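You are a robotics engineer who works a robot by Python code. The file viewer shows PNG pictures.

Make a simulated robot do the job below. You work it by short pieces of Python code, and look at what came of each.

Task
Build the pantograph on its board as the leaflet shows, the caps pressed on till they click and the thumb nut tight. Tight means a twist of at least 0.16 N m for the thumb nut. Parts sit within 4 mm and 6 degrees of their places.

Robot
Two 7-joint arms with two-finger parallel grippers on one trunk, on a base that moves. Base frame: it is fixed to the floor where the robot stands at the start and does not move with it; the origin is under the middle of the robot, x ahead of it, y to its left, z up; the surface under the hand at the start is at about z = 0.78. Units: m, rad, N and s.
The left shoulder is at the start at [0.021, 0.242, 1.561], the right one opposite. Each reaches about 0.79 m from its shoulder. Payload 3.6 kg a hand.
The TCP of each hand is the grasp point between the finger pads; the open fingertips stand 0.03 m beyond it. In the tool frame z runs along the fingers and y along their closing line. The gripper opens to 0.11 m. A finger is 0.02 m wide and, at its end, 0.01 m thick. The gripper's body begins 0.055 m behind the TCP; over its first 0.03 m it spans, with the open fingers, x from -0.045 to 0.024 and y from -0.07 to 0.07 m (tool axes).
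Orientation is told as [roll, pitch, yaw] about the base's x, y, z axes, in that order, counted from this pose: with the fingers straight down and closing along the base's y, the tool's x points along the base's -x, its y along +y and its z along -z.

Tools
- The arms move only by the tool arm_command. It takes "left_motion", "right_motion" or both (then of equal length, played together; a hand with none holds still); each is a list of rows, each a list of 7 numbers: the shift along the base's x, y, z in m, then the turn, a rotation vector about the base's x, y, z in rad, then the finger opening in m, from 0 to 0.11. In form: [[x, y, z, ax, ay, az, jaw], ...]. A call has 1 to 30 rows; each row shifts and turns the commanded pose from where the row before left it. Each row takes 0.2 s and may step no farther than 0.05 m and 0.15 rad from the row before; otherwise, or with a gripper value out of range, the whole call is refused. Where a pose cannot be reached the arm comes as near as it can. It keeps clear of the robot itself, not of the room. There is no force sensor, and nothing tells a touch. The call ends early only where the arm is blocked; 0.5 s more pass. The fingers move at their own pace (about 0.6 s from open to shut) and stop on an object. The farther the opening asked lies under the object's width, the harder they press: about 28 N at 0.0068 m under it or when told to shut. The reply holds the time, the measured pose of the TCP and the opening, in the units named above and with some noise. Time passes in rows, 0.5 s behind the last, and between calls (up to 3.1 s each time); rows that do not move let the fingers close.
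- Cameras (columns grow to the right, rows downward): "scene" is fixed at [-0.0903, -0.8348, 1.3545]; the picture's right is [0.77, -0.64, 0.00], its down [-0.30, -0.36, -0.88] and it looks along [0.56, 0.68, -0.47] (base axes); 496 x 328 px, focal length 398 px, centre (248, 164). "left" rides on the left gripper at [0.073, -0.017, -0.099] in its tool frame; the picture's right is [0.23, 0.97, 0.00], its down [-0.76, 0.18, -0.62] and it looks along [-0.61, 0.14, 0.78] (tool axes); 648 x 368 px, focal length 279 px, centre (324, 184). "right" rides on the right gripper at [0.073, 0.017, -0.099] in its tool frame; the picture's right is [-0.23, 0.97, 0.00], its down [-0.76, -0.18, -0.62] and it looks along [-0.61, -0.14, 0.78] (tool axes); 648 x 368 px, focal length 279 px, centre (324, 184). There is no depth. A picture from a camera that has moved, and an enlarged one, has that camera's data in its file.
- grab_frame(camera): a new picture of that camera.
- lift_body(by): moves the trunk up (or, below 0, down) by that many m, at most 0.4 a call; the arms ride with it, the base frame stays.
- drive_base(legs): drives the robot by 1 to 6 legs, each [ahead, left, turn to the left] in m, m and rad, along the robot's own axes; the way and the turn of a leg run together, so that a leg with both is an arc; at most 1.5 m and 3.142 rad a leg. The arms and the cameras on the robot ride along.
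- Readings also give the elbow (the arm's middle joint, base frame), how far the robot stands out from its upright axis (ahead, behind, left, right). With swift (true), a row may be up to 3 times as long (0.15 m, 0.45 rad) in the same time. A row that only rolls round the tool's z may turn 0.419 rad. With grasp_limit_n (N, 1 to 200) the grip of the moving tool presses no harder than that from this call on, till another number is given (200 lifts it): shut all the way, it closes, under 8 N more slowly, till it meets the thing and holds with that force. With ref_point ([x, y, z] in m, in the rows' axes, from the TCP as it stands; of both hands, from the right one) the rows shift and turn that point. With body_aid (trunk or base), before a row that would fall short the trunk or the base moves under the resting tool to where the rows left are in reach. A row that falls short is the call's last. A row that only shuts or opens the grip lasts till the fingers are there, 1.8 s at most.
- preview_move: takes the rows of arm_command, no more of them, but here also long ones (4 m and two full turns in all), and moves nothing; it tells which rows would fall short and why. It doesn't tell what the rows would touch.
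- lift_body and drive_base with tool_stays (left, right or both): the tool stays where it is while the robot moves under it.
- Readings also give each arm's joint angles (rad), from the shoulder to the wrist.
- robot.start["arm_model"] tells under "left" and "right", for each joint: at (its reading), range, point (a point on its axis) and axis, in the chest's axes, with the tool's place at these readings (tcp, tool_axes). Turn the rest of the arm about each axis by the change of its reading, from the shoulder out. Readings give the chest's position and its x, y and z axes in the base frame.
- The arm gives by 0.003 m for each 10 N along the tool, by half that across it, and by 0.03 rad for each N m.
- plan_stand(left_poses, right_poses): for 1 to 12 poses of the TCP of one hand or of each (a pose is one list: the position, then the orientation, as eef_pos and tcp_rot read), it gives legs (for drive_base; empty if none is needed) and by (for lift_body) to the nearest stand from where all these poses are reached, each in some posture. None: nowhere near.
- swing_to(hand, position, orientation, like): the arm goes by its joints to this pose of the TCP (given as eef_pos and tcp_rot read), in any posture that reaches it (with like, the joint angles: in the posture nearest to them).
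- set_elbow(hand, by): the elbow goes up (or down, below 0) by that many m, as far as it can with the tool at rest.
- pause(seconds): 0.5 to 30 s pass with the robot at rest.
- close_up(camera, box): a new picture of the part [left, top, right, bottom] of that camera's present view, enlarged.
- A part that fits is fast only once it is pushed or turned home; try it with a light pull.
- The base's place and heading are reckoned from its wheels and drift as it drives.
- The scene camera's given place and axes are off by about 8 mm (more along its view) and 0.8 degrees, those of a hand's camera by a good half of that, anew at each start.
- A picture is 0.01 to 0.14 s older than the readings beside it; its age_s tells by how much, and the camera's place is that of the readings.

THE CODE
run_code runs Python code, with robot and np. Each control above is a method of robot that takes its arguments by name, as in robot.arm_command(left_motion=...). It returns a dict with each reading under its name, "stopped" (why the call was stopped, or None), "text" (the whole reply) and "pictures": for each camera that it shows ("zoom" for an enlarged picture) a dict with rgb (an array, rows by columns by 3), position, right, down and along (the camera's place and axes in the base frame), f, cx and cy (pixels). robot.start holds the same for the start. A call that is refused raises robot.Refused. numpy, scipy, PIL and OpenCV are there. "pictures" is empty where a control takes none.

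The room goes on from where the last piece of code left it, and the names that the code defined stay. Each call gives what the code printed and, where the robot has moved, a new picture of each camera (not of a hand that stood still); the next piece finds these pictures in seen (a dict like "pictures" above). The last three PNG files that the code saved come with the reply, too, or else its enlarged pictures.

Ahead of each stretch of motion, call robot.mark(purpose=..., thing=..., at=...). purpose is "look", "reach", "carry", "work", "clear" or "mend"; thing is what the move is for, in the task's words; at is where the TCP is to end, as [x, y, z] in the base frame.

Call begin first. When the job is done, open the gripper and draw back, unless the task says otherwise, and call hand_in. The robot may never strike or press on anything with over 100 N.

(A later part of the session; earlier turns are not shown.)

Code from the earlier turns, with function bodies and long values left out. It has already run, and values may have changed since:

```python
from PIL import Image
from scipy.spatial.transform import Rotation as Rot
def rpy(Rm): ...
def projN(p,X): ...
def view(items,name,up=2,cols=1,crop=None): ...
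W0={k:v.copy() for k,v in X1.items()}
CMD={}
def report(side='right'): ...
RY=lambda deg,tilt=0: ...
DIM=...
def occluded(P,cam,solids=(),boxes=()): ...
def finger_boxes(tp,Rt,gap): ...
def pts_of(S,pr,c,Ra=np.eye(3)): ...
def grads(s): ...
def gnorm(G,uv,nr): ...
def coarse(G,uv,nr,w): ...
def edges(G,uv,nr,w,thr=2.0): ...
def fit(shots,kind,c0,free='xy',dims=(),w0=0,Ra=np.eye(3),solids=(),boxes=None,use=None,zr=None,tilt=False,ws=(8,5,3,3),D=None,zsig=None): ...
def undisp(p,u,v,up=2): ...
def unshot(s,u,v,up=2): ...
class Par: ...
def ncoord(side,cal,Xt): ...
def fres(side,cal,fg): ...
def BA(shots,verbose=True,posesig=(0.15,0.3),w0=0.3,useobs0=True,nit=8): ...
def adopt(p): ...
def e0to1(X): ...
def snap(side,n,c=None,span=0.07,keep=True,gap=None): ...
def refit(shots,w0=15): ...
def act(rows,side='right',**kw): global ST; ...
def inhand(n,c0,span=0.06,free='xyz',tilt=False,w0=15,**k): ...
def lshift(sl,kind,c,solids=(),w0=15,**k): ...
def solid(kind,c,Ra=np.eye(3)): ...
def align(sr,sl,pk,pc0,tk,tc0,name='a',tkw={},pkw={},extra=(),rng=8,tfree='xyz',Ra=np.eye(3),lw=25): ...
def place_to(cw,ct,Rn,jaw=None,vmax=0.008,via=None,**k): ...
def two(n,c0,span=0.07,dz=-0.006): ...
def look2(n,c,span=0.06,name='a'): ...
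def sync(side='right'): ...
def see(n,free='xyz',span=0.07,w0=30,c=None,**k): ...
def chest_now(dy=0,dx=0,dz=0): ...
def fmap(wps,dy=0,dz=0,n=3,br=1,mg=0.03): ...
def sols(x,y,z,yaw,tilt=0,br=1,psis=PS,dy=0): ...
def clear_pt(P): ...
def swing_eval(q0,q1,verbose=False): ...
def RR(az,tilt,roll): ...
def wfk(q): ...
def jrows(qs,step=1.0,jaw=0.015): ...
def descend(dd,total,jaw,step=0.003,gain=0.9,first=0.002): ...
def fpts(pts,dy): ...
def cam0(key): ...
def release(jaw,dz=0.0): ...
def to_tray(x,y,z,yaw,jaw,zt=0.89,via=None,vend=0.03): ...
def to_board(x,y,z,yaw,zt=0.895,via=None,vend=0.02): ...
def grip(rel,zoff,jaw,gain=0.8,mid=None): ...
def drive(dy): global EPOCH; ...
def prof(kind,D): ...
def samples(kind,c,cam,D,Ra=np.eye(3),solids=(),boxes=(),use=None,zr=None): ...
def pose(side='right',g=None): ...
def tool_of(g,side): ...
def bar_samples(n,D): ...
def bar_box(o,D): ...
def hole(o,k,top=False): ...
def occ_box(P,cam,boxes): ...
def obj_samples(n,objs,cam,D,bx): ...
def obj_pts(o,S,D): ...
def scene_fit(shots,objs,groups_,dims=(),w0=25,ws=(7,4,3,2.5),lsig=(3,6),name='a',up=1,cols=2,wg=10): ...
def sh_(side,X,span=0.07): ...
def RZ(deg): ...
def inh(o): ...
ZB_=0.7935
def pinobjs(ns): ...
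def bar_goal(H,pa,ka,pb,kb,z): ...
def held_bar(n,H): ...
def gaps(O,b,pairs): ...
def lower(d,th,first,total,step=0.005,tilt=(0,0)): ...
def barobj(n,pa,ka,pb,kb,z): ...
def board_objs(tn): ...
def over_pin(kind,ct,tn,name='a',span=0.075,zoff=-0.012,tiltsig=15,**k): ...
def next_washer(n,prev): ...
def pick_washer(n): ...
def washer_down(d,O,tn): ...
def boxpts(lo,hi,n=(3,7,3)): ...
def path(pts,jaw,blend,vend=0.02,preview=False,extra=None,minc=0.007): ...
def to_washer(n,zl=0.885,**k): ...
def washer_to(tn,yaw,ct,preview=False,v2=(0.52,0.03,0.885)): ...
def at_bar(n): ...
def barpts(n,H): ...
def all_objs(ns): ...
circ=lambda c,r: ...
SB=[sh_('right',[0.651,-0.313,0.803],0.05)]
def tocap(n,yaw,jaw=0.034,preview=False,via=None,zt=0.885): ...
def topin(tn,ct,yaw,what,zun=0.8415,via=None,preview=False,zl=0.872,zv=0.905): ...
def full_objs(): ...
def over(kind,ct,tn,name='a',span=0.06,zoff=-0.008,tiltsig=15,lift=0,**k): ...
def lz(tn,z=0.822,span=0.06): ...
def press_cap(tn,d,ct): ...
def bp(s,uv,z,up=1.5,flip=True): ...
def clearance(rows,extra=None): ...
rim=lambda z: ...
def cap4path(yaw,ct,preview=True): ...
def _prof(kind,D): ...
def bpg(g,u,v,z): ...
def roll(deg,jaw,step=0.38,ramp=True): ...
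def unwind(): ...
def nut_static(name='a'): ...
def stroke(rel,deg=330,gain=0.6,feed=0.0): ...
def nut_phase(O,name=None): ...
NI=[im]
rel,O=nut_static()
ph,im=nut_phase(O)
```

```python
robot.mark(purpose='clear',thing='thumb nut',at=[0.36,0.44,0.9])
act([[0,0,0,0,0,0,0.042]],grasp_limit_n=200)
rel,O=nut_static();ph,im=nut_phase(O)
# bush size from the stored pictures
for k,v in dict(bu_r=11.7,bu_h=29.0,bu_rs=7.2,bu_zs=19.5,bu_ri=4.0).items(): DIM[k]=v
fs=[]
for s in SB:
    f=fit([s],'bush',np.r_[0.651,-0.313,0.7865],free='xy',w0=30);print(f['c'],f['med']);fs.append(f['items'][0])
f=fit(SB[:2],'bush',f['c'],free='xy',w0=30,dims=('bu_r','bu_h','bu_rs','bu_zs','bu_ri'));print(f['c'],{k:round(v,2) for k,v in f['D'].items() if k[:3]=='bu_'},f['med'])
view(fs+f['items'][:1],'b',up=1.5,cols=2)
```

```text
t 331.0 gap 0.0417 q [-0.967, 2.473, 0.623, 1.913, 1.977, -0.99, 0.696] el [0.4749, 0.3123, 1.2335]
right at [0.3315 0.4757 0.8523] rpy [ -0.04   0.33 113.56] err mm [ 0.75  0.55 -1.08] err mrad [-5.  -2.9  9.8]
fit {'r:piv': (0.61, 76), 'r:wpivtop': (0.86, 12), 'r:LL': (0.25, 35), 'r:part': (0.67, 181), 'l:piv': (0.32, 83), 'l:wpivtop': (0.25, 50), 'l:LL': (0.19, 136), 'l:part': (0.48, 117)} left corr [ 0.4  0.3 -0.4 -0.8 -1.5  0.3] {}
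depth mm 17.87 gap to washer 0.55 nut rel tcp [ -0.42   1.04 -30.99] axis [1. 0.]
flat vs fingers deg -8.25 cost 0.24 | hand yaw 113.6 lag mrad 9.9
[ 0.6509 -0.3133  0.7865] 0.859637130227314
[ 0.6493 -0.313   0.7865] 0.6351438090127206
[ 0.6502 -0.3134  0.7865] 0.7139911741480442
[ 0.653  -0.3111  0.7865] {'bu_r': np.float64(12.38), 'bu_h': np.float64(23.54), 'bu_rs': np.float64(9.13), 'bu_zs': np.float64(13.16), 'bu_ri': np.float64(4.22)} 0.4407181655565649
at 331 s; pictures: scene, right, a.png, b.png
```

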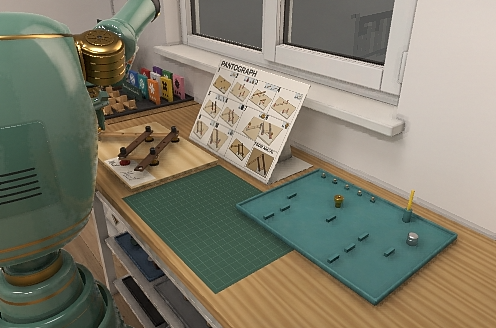

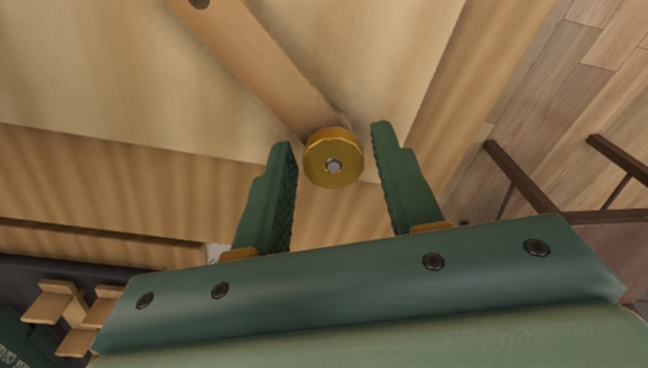

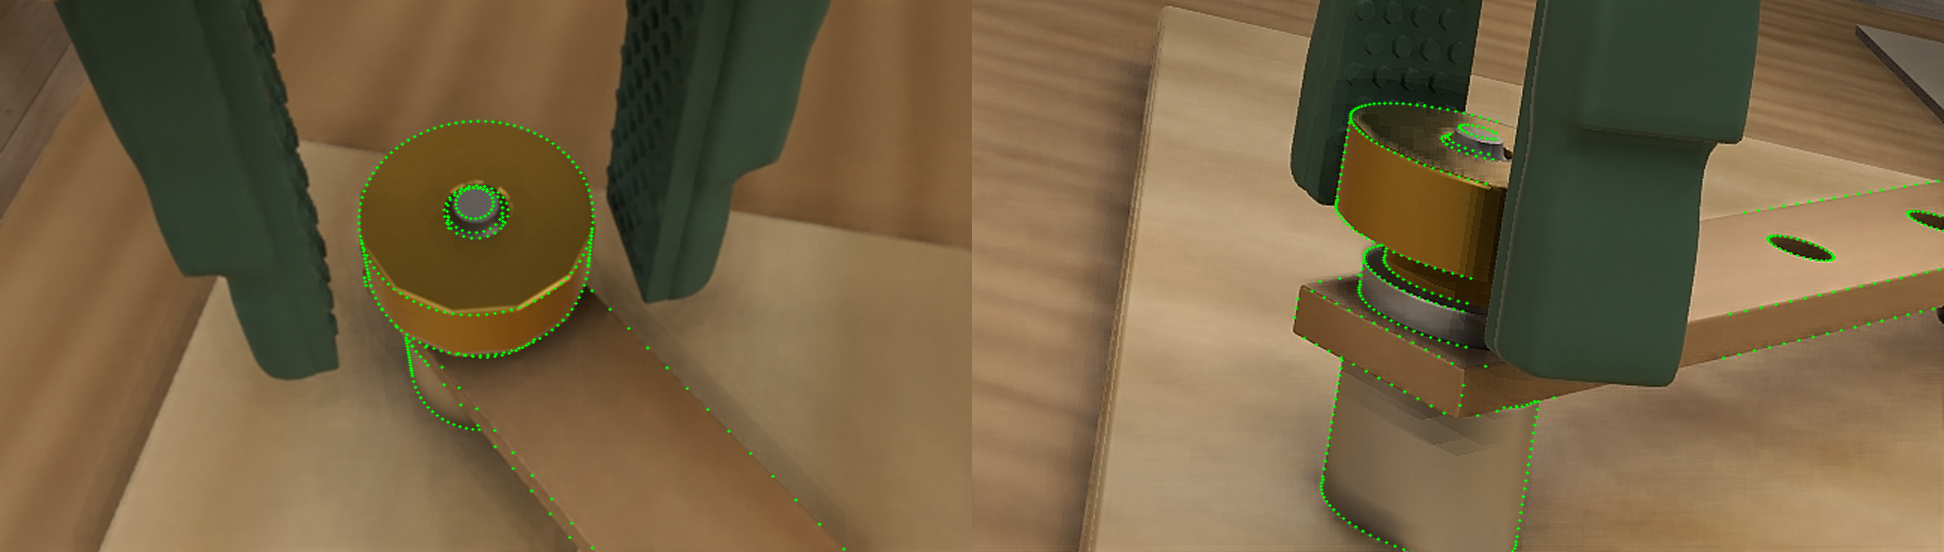

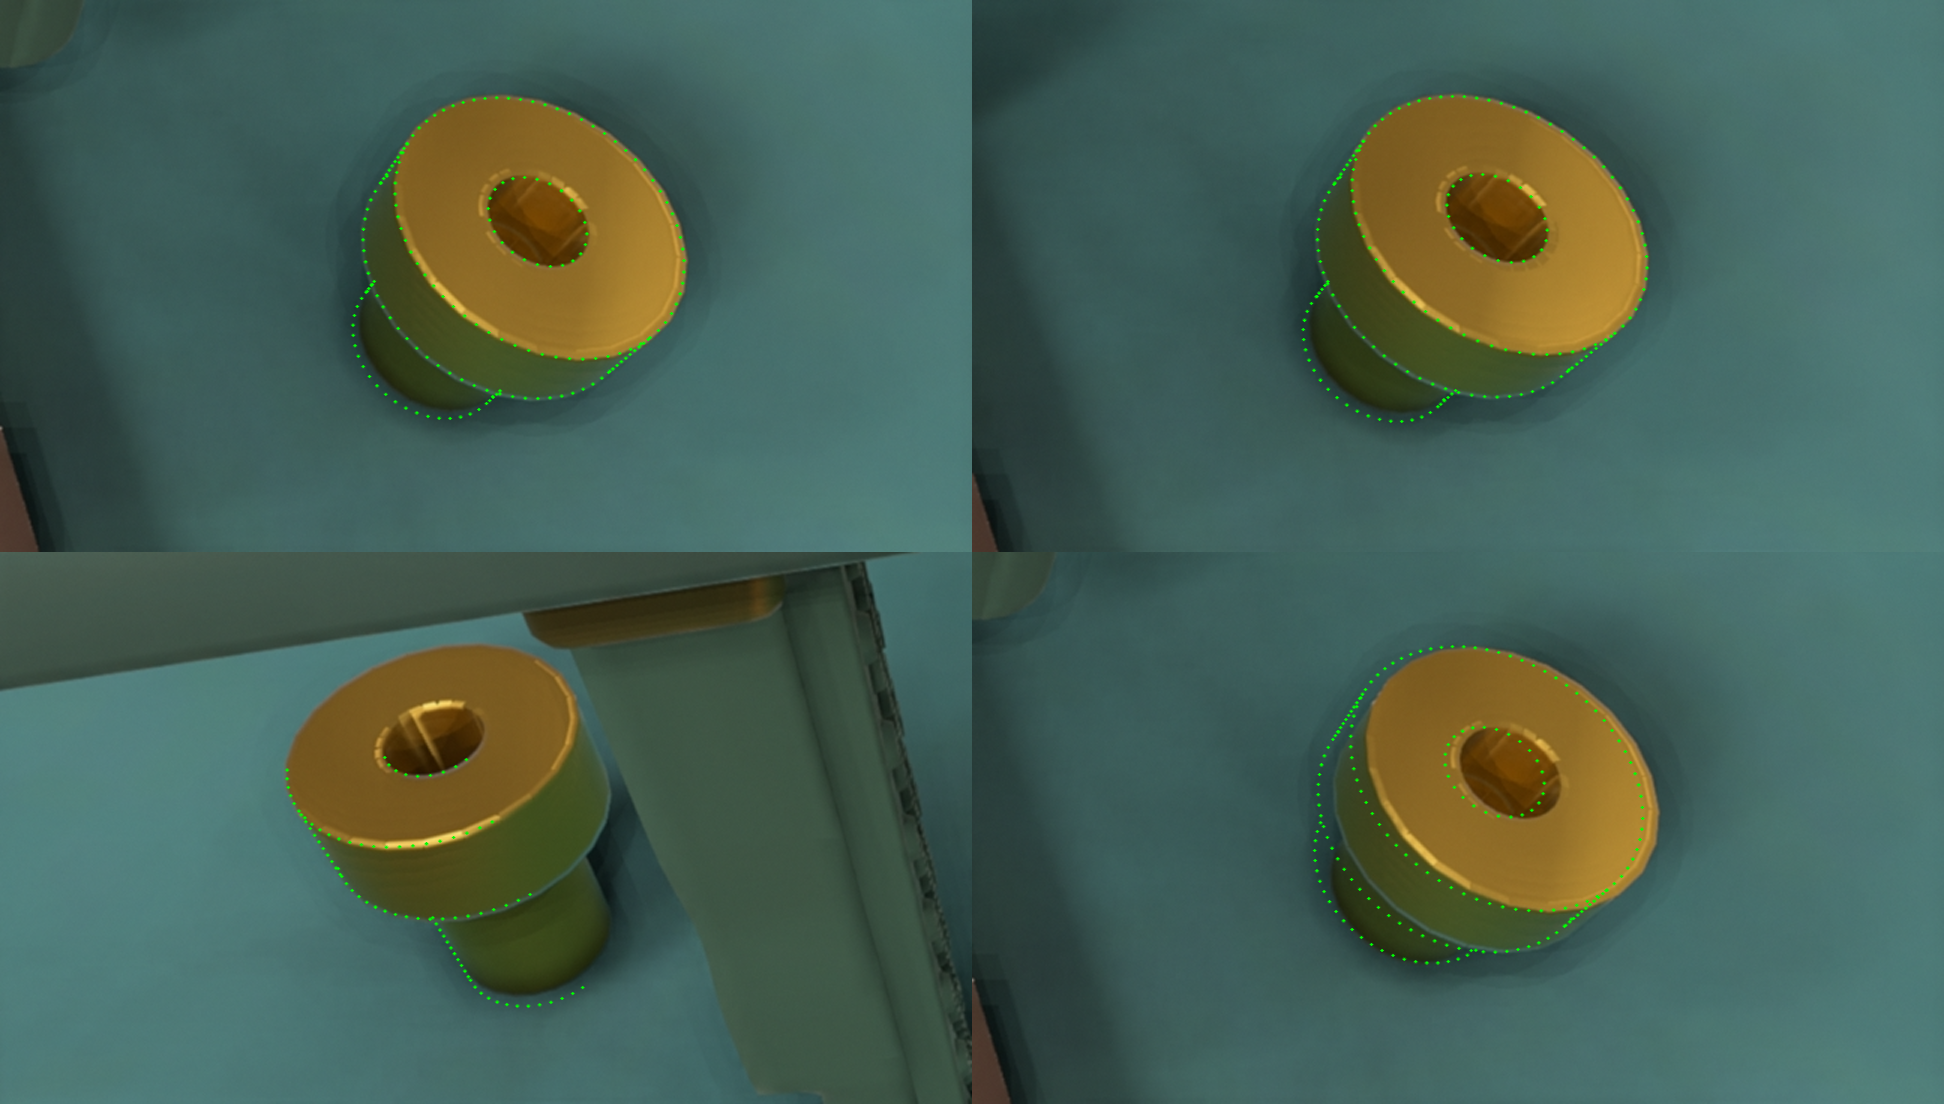

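```python
tp=CMD['right'][0];y0=np.degrees(rpy(CMD['right'][1])[2])
path([(tp[0],tp[1],0.89,y0),(0.45,0.38,0.905,120)],0.04,[0.015],vend=0.045)
robot.mark(purpose='reach',thing='brass bush',at=[0.65,-0.312,0.8375])
drive(-0.35);report('left')
_full1=full_objs
def full_objs():
    o=_full1();o['nut']=dict(kind='nut2',c=np.r_[W0['pivtop'][:2],ZB_+0.0283],Ra=np.eye(3));return o
objs=full_objs();st=list(objs)
ss=[sh_('right',np.r_[W0['rB'][:2],0.815],0.09),sh_('right',np.r_[W0['rC'][:2],0.815],0.09),sh_('left',np.r_[W0['rC'][:2],0.82],0.08),sh_('left',np.r_[W0['pivtop'][:2],0.82],0.08)]
g=[(st,[6,6,2,0,0,10])]+[([n],[.6,.6,.2,0,0,4 if 'bar' in objs[n] else 0]) for n in st if n[0]!='r']
O,D=scene_fit(ss,objs,g,w0=45,up=1.5,lsig=(2,3))
for n in('rA','rB','rC','rR','piv'): print(n,O[n]['c'],((O[n]['c']-objs[n]['c'])*1000).round(1))
```

```text
7 rows, clearance {'leaflet': 0.153, 'sill': 0.272, 'pencil': 0.772, 'left': 0.091, 'wall': np.float64(0.305)}
t 332.9 rows 7 gap 0.0409 q [-0.51, 1.89, 0.365, 2.133, 1.977, -1.353, 0.384] el [0.5579, 0.1371, 1.2129] chest [0.0113, 0.1299, 1.15]
right at [0.4494 0.3805 0.9039] rpy [ -0.06   0.04 120.67] err mm [-0.57  0.46 -1.12] err mrad [-0.1 -1.3 11.7]
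t 335.4 stopped None
left [0.1294, 0.1851, 0.9325] [0.004, -0.995, 0.005] 0.11 q [0.759, 0.215, -0.635, 1.841, 1.513, -1.499, -0.059] el [-0.2361, 0.0307, 0.8994]
right [0.4483, 0.0291, 0.9036] [-0.005, 0.0, 2.11] 0.0409 q [-0.511, 1.892, 0.363, 2.131, 1.977, -1.351, 0.384] el [0.5557, -0.2128, 1.2126]
base [0.0027, -0.2887, 1.392] chest [0.0138, -0.2239, 1.1513]
right at [0.4483 0.0292 0.9036] rpy [ -0.17   0.07 120.89] err mm [-2.61  2.62 -1.39] err mrad [ 0.4 -3.2 15.6]
left at [0.1287 0.1854 0.9323] rpy [  0.1  -56.95   0.42] err mm [-6.35 -4.93  0.28] err mrad [1.  0.8 4.8]
fit {'l:LL': (0.38, 88), 'l:DS': (0.47, 28), 'l:rR': (0.67, 55), 'l:pR': (0.3, 11), 'l:LS': (0.45, 60), 'l:wrR': (0.36, 16), 'l:rC': (0.39, 174), 'l:pC': (0.42, 19), 'l:wrC': (0.14, 25), 'l:DL': (0.25, 294), 'l:rB': (0.73, 75), 'l:pB': (0.14, 11), 'l:wrB': (0.5, 6), 'l:crR': (0.35, 71), 'l:crC': (0.25, 126), 'l:piv': (0.29, 111), 'l:wpivtop': (0.5, 87), 'l:nut': (0.35, 213)} left corr [ 0.2 -0.2  0.1 -0.4 -1.  -0.2] {}
rA [0.4648 0.3626 0.7934] [-2.2  1.8 -0.1]
rB [0.5319 0.3051 0.7934] [-2.1  1.9 -0.1]
rC [0.3938 0.1936 0.7934] [-1.8  1.6 -0.1]
rR [0.3267 0.2511 0.7934] [-1.9  1.5 -0.1]
piv [0.3296 0.4772 0.7932] [-2.8  1.1 -0.3]
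at 335 s; pictures: scene, right, left, a.png
```

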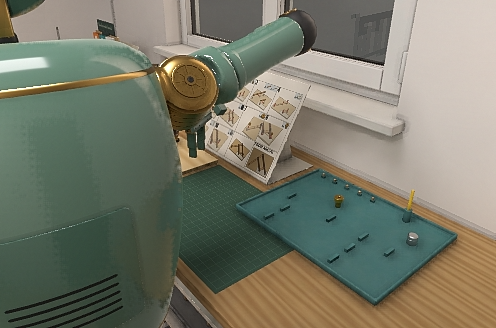

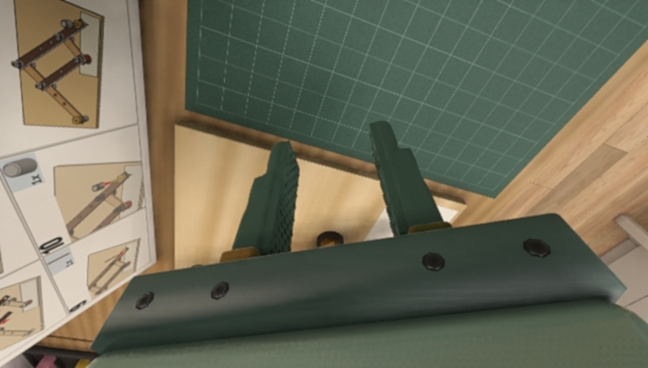

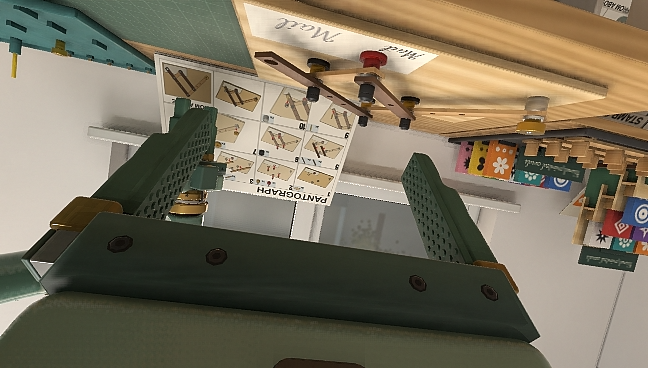

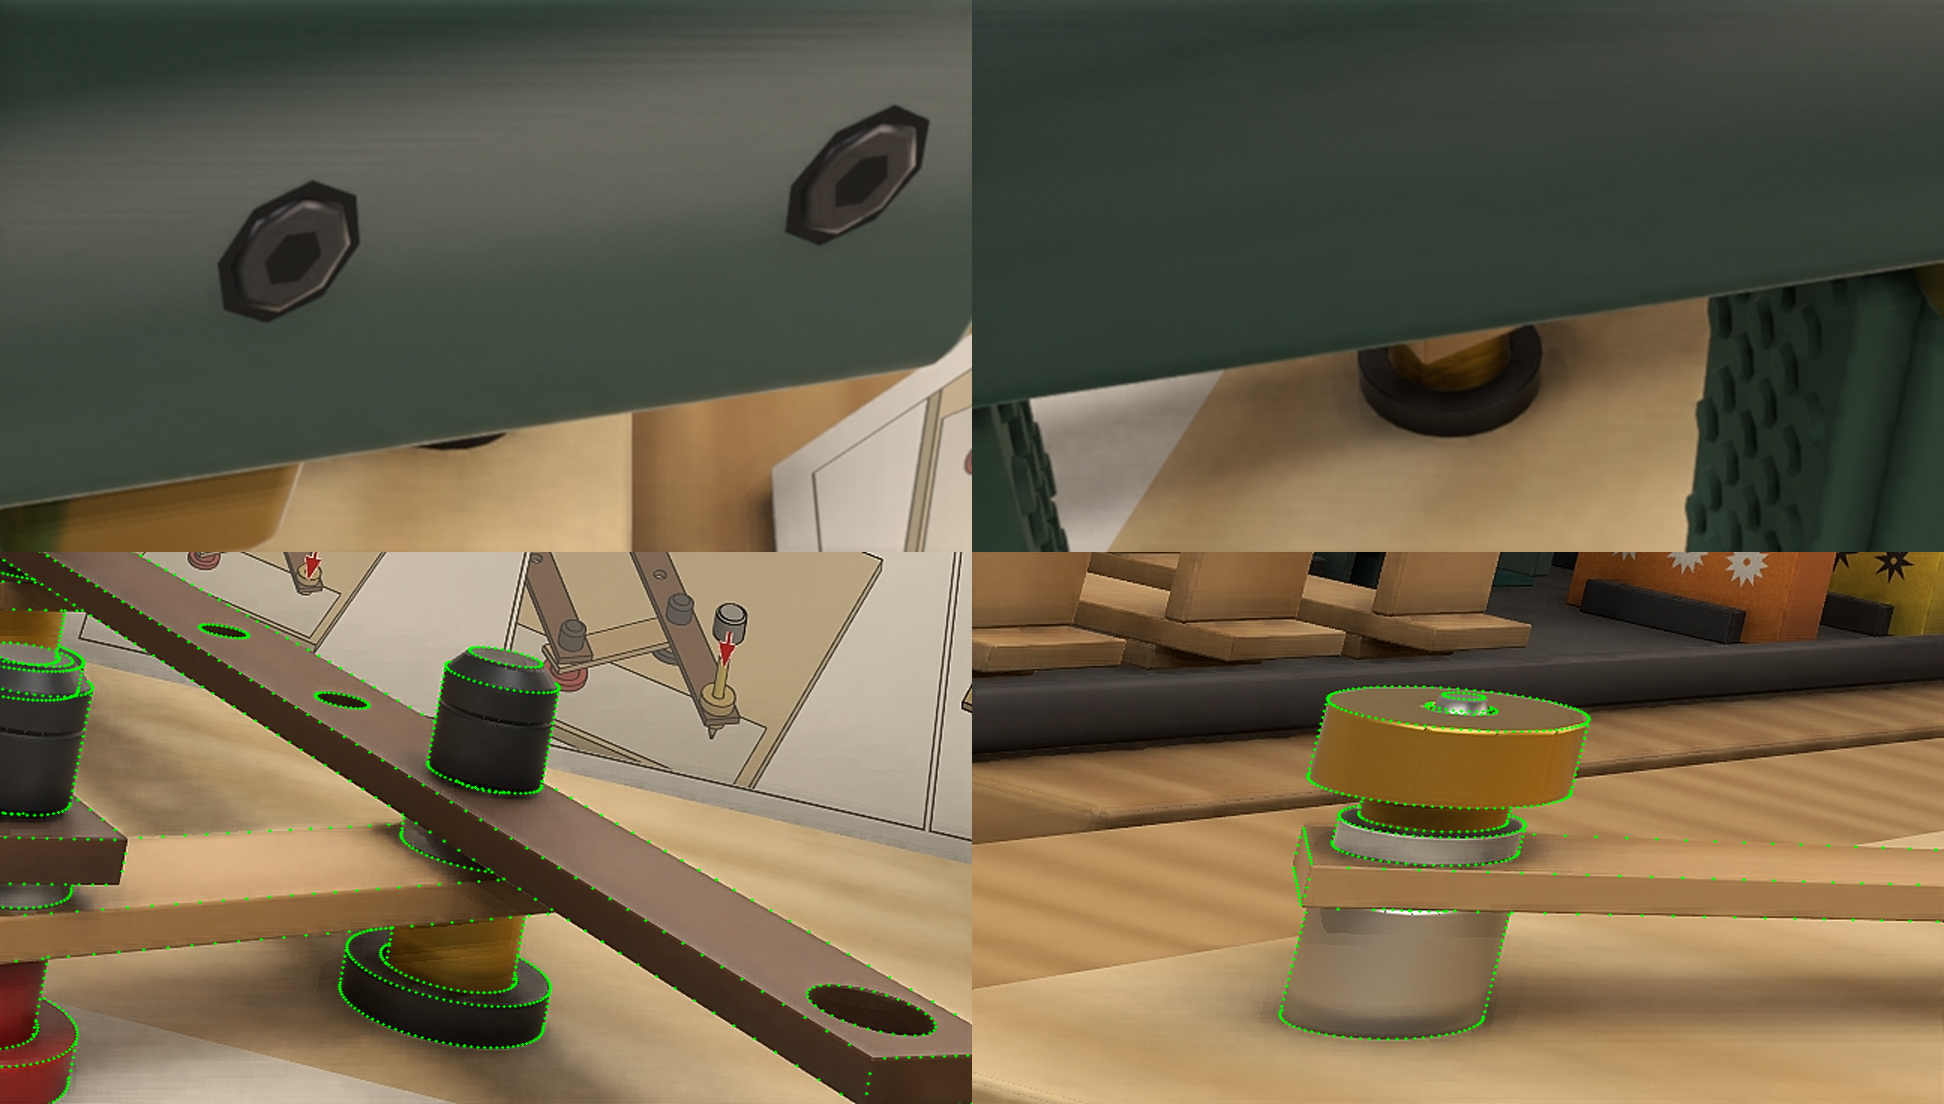

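```python
for n in('rA','rB','rC','rR'): W0[n][:2]=O[n]['c'][:2]
W0['pivtop'][:2]=O['piv']['c'][:2];PP=hole(O['DL'],3,True);print('P',PP)
CMD['right'][1]=Rot.from_rotvec([0,0,0.014]).as_matrix()@CMD['right'][1];CMD['right'][0]=CMD['right'][0]+[-0.002,0.002,0]
W0['bush'][:2]=[0.649,-0.3105];c=W0['bush'];DIM['bu_zs']=19.3
pts=[(0.54,-0.17,0.895,120),(c[0],c[1],0.875,120),(c[0],c[1],0.8385,120)]
path(pts,0.04,[0.1,0.02],minc=0.012)
f=see('bush',span=0.07);view(f['items'],'a',up=2)
```

```text
P [0.3258 0.1376 0.8268]
13 rows, clearance {'leaflet': 0.066, 'sill': 0.073, 'pencil': 0.072, 'left': 0.233, 'wall': np.float64(0.106)}
t 338.6 rows 13 gap 0.0409 q [-0.588, 0.538, 1.286, 1.813, 1.847, -2.395, -0.588] el [0.4053, -0.4481, 0.9592] chest [0.014, -0.2233, 1.1502]
right at [ 0.649  -0.3087  0.8391] rpy [  0.16   0.15 120.11] err mm [-0.04  1.78  0.59] err mrad [-3.7  1.2  2. ]
bush [ 0.6506 -0.3097  0.7879] map err [1.63 0.84 1.36] rel to tcp [  1.67  -0.94 -51.23] med 0.36 158
at 339 s; pictures: scene, right, a.png
```

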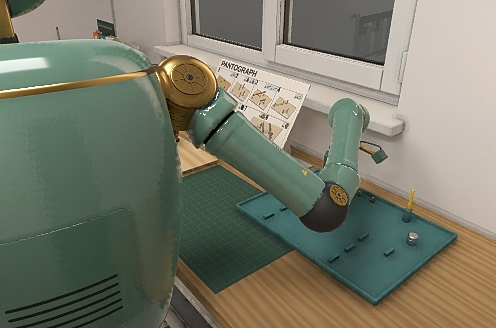

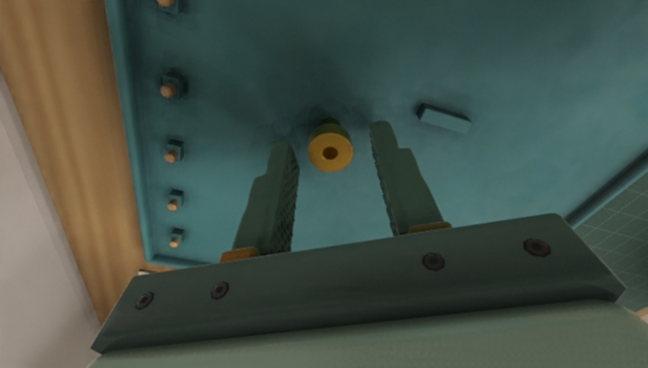

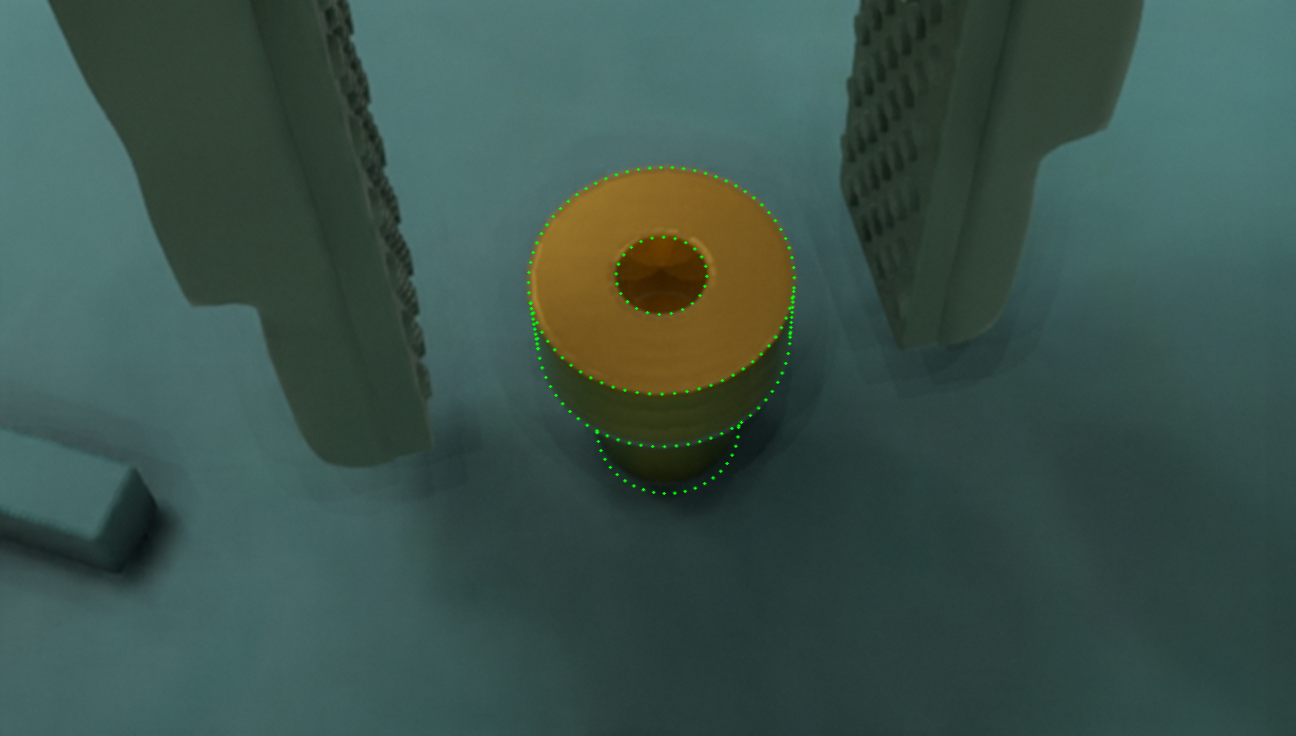

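```python
grip(f['rel'],0.051,0.012,gain=0.8)
h=inhand('bush',f['c'],span=0.07);ct=h['ct']
def toP(ct,zun,yaw,what,zl,zv,preview=True,via=(0.55,-0.1),extra=None,zh=0.024,blend0=0.02,first=None):
    tp=CMD['right'][0];y0=np.degrees(rpy(CMD['right'][1])[2]);t=np.r_[PP[:2],zun]-RY(yaw)@ct
    pts=[(tp[0],tp[1],zl,y0)]+([first] if first else [])+[(via[0],via[1],zv,y0+(yaw-y0)*0.45),(t[0],t[1],t[2]+zh,yaw),(*t,yaw)]
    if not preview: robot.mark(purpose='carry',thing=what,at=[float(v) for v in t])
    return path(pts,CMD['right'][2],[blend0]+([0.05] if first else [])+[0.15,0.015],preview=preview,minc=0.012,extra=extra)
print(toP(ct,0.8305,168,'brass bush',0.875,0.905))
```

```text
t 339.4 gap 0.0215 q [-0.588, 0.538, 1.288, 1.806, 1.847, -2.395, -0.595] el [0.4065, -0.4506, 0.9585]
right at [ 0.6506 -0.3097  0.839 ] rpy [  0.18   0.13 120.09] err mm [0.26 1.54 0.71] err mrad [-3.5  1.5  1.5]
bush in hand mm [ 1.58  0.27 49.77] world [ 0.6511 -0.3114  0.7893] axis mrad [0. 0.] med 0.28 111
17 rows, clearance {'leaflet': 0.04, 'sill': 0.071, 'pencil': 0.072, 'left': 0.109, 'wall': np.float64(0.104)}
every row is in reach
at 339 s; pictures: scene, right, 1657_zoom.png
```

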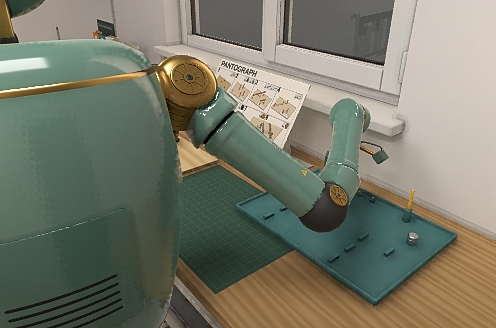

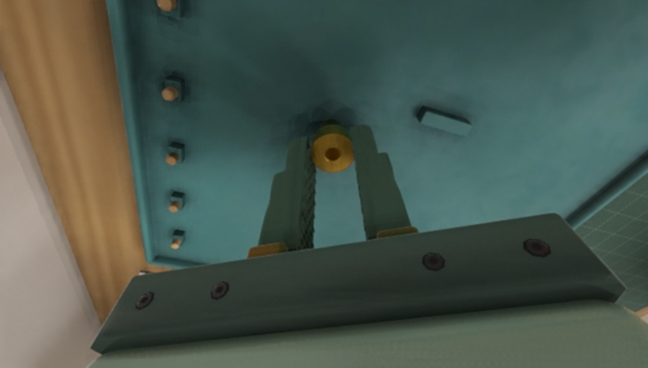

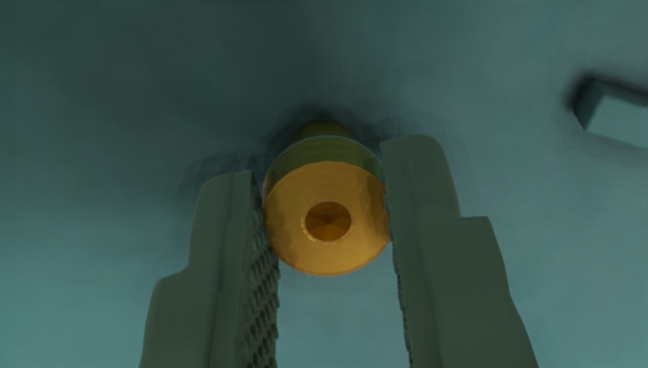

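```python
toP(ct,0.8315,168,'brass bush',0.875,0.905,preview=False)
def overP(kind,ct,name='a',span=0.07,zoff=0.0,tiltsig=10,dims=(),extra_shots=(),possig=1.5,Ra=None):
    tp,Rt=pose();objs=full_objs();objs={k:objs[k] for k in objs if k in('DL','LS','rC','pC','wrC','crC','bush','rR','pR','crR','DS','wrR')};st=list(objs)
    objs['part']=dict(kind=kind,c=tp+Rt@ct,Ra=np.eye(3) if Ra is None else Ra,held=True)
    ss=[sh_('right',objs['part']['c']+[0,0,zoff],span+0.015),sh_('left',objs['part']['c']+[0,0,zoff],span),sh_('left',np.r_[W0['rC'][:2],0.82],0.06)]+list(extra_shots)
    g=[(st,[3,3,2,0,0,3])]+[([n],[.8,.8,.3,0,4 if n=='DL' else 0,6 if 'bar' in objs[n] else 0] if n!='bush' else [1,1,.4,8,8,0]) for n in st if n!='rC']+[(['part'],[possig,possig,possig,tiltsig,tiltsig,0])]
    O,D=scene_fit(ss,objs,g,name=name,up=1.5,cols=2,lsig=(3,2),dims=dims)
    tgt=hole(O['DL'],3,True) if 'bush' not in O else O['bush']['c']+O['bush']['Ra']@[0,0,D['bu_h']/1000]
    d=tgt-O['part']['c'];ct2=Rt.T@(O['part']['c']-tp)
    print('hole minus part mm',(d*1000).round(2),'hole at',tgt,'in hand',(ct2*1000).round(2),'part axis mrad',(O['part']['Ra'][:2,2]*1000).round(0));return d,O,ct2,D
d,O,ct,D=overP('bush',ct,zoff=0.008,dims=('bu_r','bu_h','bu_rs','bu_zs','bu_ri'),possig=2.5)
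```

```text
17 rows, clearance {'leaflet': 0.04, 'sill': 0.071, 'pencil': 0.072, 'left': 0.109, 'wall': np.float64(0.104)}
t 343.2 rows 17 gap 0.0215 q [-0.981, 2.445, 0.74, 1.883, 2.039, -1.121, -0.232] el [0.4773, -0.0433, 1.23] chest [0.0136, -0.2234, 1.1543]
right at [0.3234 0.14   0.8786] rpy [ -0.24  -0.06 167.94] err mm [-0.95  1.72 -2.72] err mrad [ 4.3  0.2 -1. ]
fit {'r:DS': (0.54, 30), 'r:rR': (0.42, 61), 'r:LS': (0.36, 39), 'r:wrR': (0.14, 3), 'r:DL': (0.34, 73), 'r:part': (0.51, 115), 'l:LS': (0.28, 80), 'l:rC': (0.37, 308), 'l:pC': (0.4, 38), 'l:wrC': (0.35, 50), 'l:DL': (0.37, 416), 'l:crC': (0.35, 254), 'l:part': (0.18, 320), 'l:DS': (0.5, 28), 'l:rR': (0.59, 57), 'l:pR': (0.33, 12), 'l:wrR': (0.31, 17), 'l:crR': (0.31, 76)} left corr [ 0.5 -0.5 -1.2 -1.5 -1.4 -0.6] {'bu_r': 11.55, 'bu_h': 27.91, 'bu_rs': 7.12, 'bu_zs': 17.89, 'bu_ri': 4.17}
hole minus part mm [ 2.65 -3.1  -0.99] hole at [0.3253 0.1376 0.8256] in hand [-0.82 -0.34 51.96] part axis mrad [ 11. -22.]
at 343 s; pictures: scene, right, a.png
```

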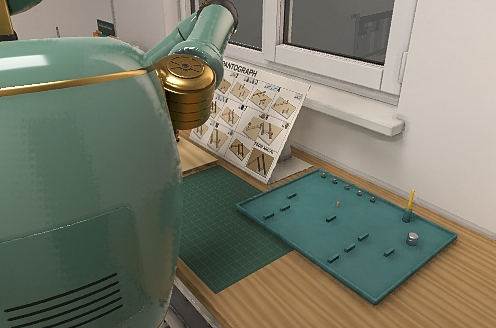

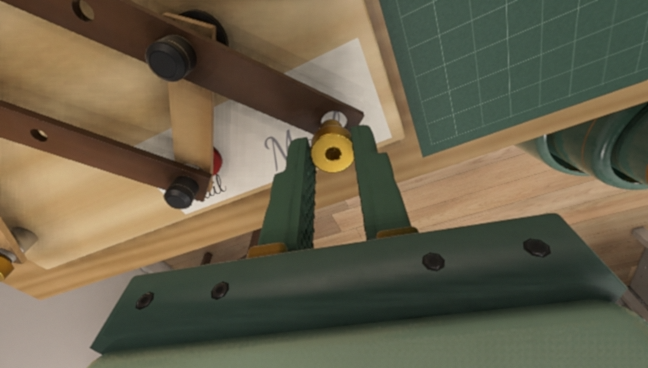

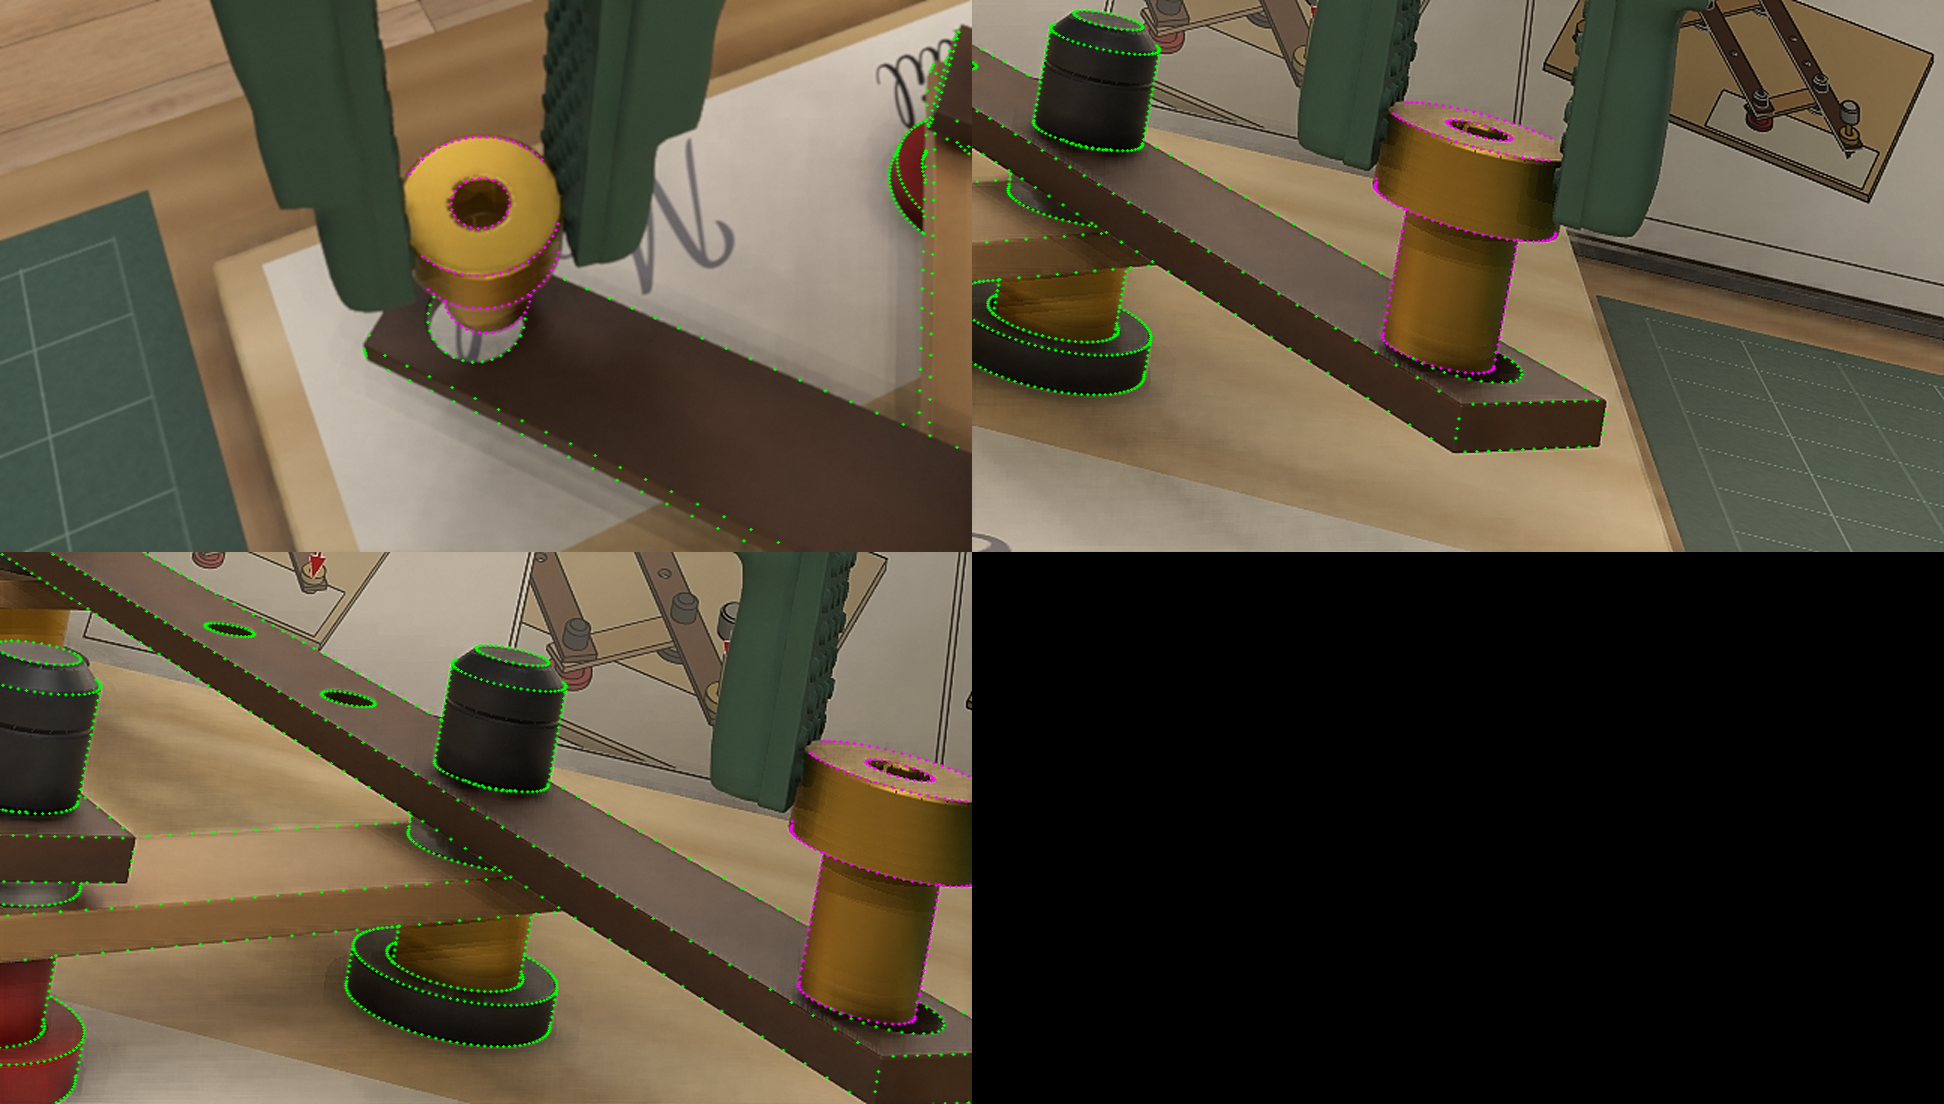

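```python
for k in('bu_r','bu_h','bu_rs','bu_zs','bu_ri'): DIM[k]=float(D[k])
act([[d[0]*0.9,d[1]*0.9,0.0006,0,0,0,0.012]])
d,O,ct,D=overP('bush',ct,zoff=0.008,tiltsig=20)
```

```text
t 343.8 gap 0.0215 q [-0.974, 2.433, 0.735, 1.894, 2.033, -1.119, -0.232] el [0.479, -0.0496, 1.2306]
right at [0.3263 0.1374 0.8799] rpy [ -0.36  -0.13 167.93] err mm [-0.41  2.01 -1.95] err mrad [ 6.6  0.9 -1.2]
fit {'r:DS': (0.6, 27), 'r:rR': (0.39, 60), 'r:LS': (0.28, 40), 'r:DL': (0.36, 69), 'r:part': (0.59, 114), 'l:LS': (0.34, 78), 'l:rC': (0.4, 289), 'l:pC': (0.44, 37), 'l:wrC': (0.35, 50), 'l:DL': (0.32, 420), 'l:crC': (0.35, 246), 'l:part': (0.13, 299), 'l:DS': (0.47, 31), 'l:rR': (0.59, 59), 'l:pR': (0.31, 12), 'l:wrR': (0.24, 18), 'l:crR': (0.28, 81)} left corr [-0.1  0.3 -0.3 -1.3 -1.1 -0.5] {}
hole minus part mm [-0.57 -0.22 -1.51] hole at [0.325  0.1382 0.8264] in hand [-0.87 -0.45 51.97] part axis mrad [ 14. -26.]
at 344 s; pictures: scene, right, a.png
```

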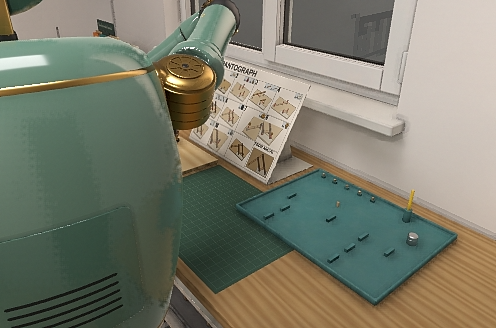

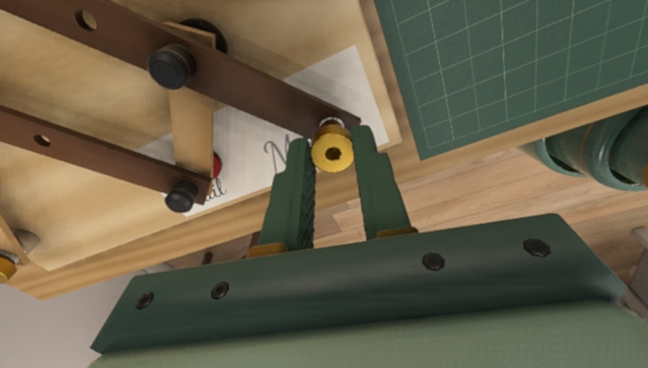

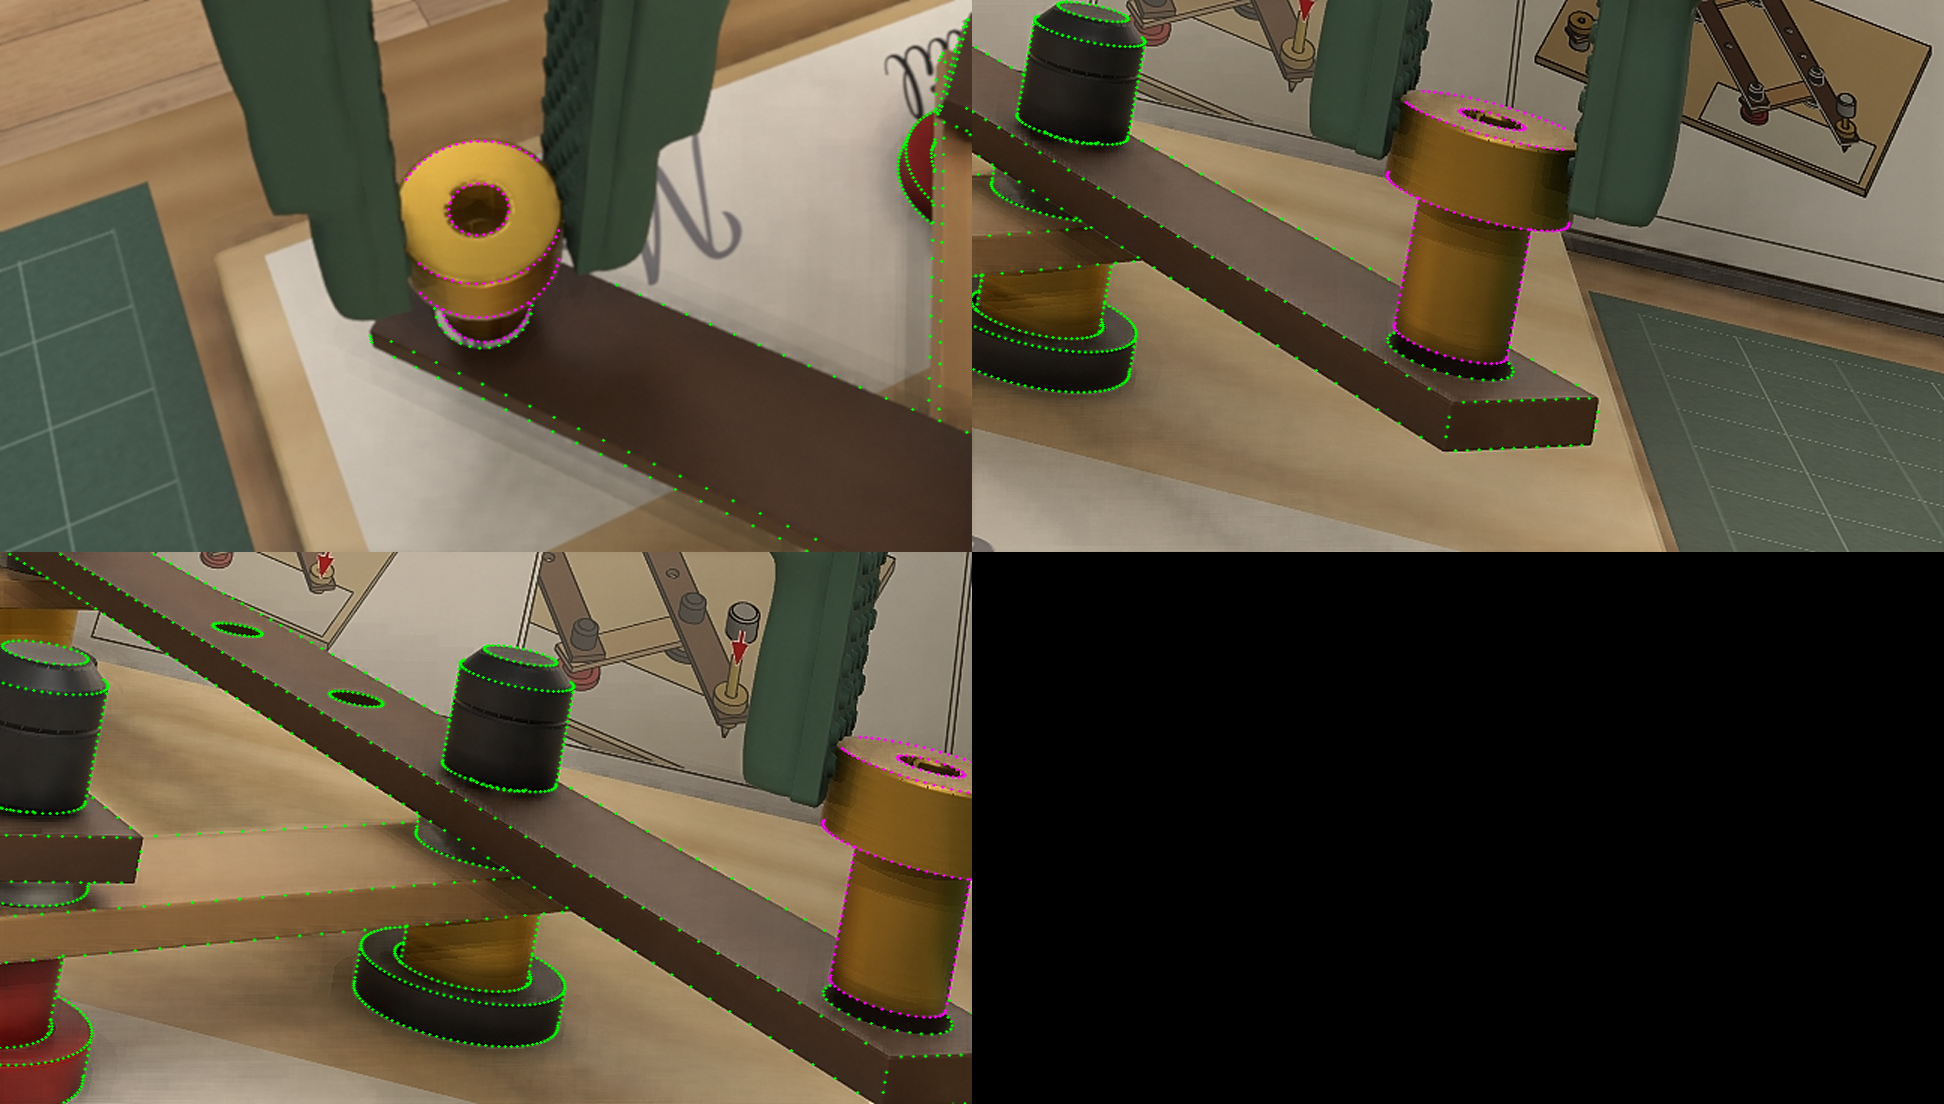

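```python
act([[d[0]*0.8,d[1]*0.5,-0.001,0,0,0,0.012],[0,0,-0.0015,0,0,0,0.012],[0,0,-0.0015,0,0,0,0.012]])
d,O,ct,D=overP('bush',ct,zoff=0.008,tiltsig=20);print('bar top at hole over board',(hole(O['DL'],3,True)[2]-O['rC']['c'][2])*1000)
```

```text
t 344.7 gap 0.0215 q [-0.983, 2.438, 0.733, 1.89, 2.025, -1.114, -0.23] el [0.4812, -0.0474, 1.2298]
right at [0.3258 0.1371 0.8763] rpy [ -0.24  -0.09 167.92] err mm [-0.44  1.81 -1.54] err mrad [ 4.5  0.7 -1.4]
fit {'r:DS': (0.4, 19), 'r:rR': (0.36, 63), 'r:LS': (0.28, 39), 'r:DL': (0.43, 62), 'r:part': (0.54, 95), 'l:LS': (0.29, 76), 'l:rC': (0.37, 290), 'l:pC': (0.45, 37), 'l:wrC': (0.43, 50), 'l:DL': (0.32, 426), 'l:crC': (0.44, 201), 'l:part': (0.17, 255), 'l:DS': (0.41, 32), 'l:rR': (0.53, 61), 'l:pR': (0.35, 12), 'l:wrR': (0.37, 19), 'l:crR': (0.34, 84)} left corr [ 0.4 -0.4 -0.2 -1.5 -1.3 -0.4] {}
hole minus part mm [-0.06 -0.25  1.97] hole at [0.3253 0.1376 0.8265] in hand [-0.58 -0.4  51.79] part axis mrad [ 10. -24.]
bar top at hole over board 33.61308662788265
at 345 s; pictures: scene, right, a.png
```

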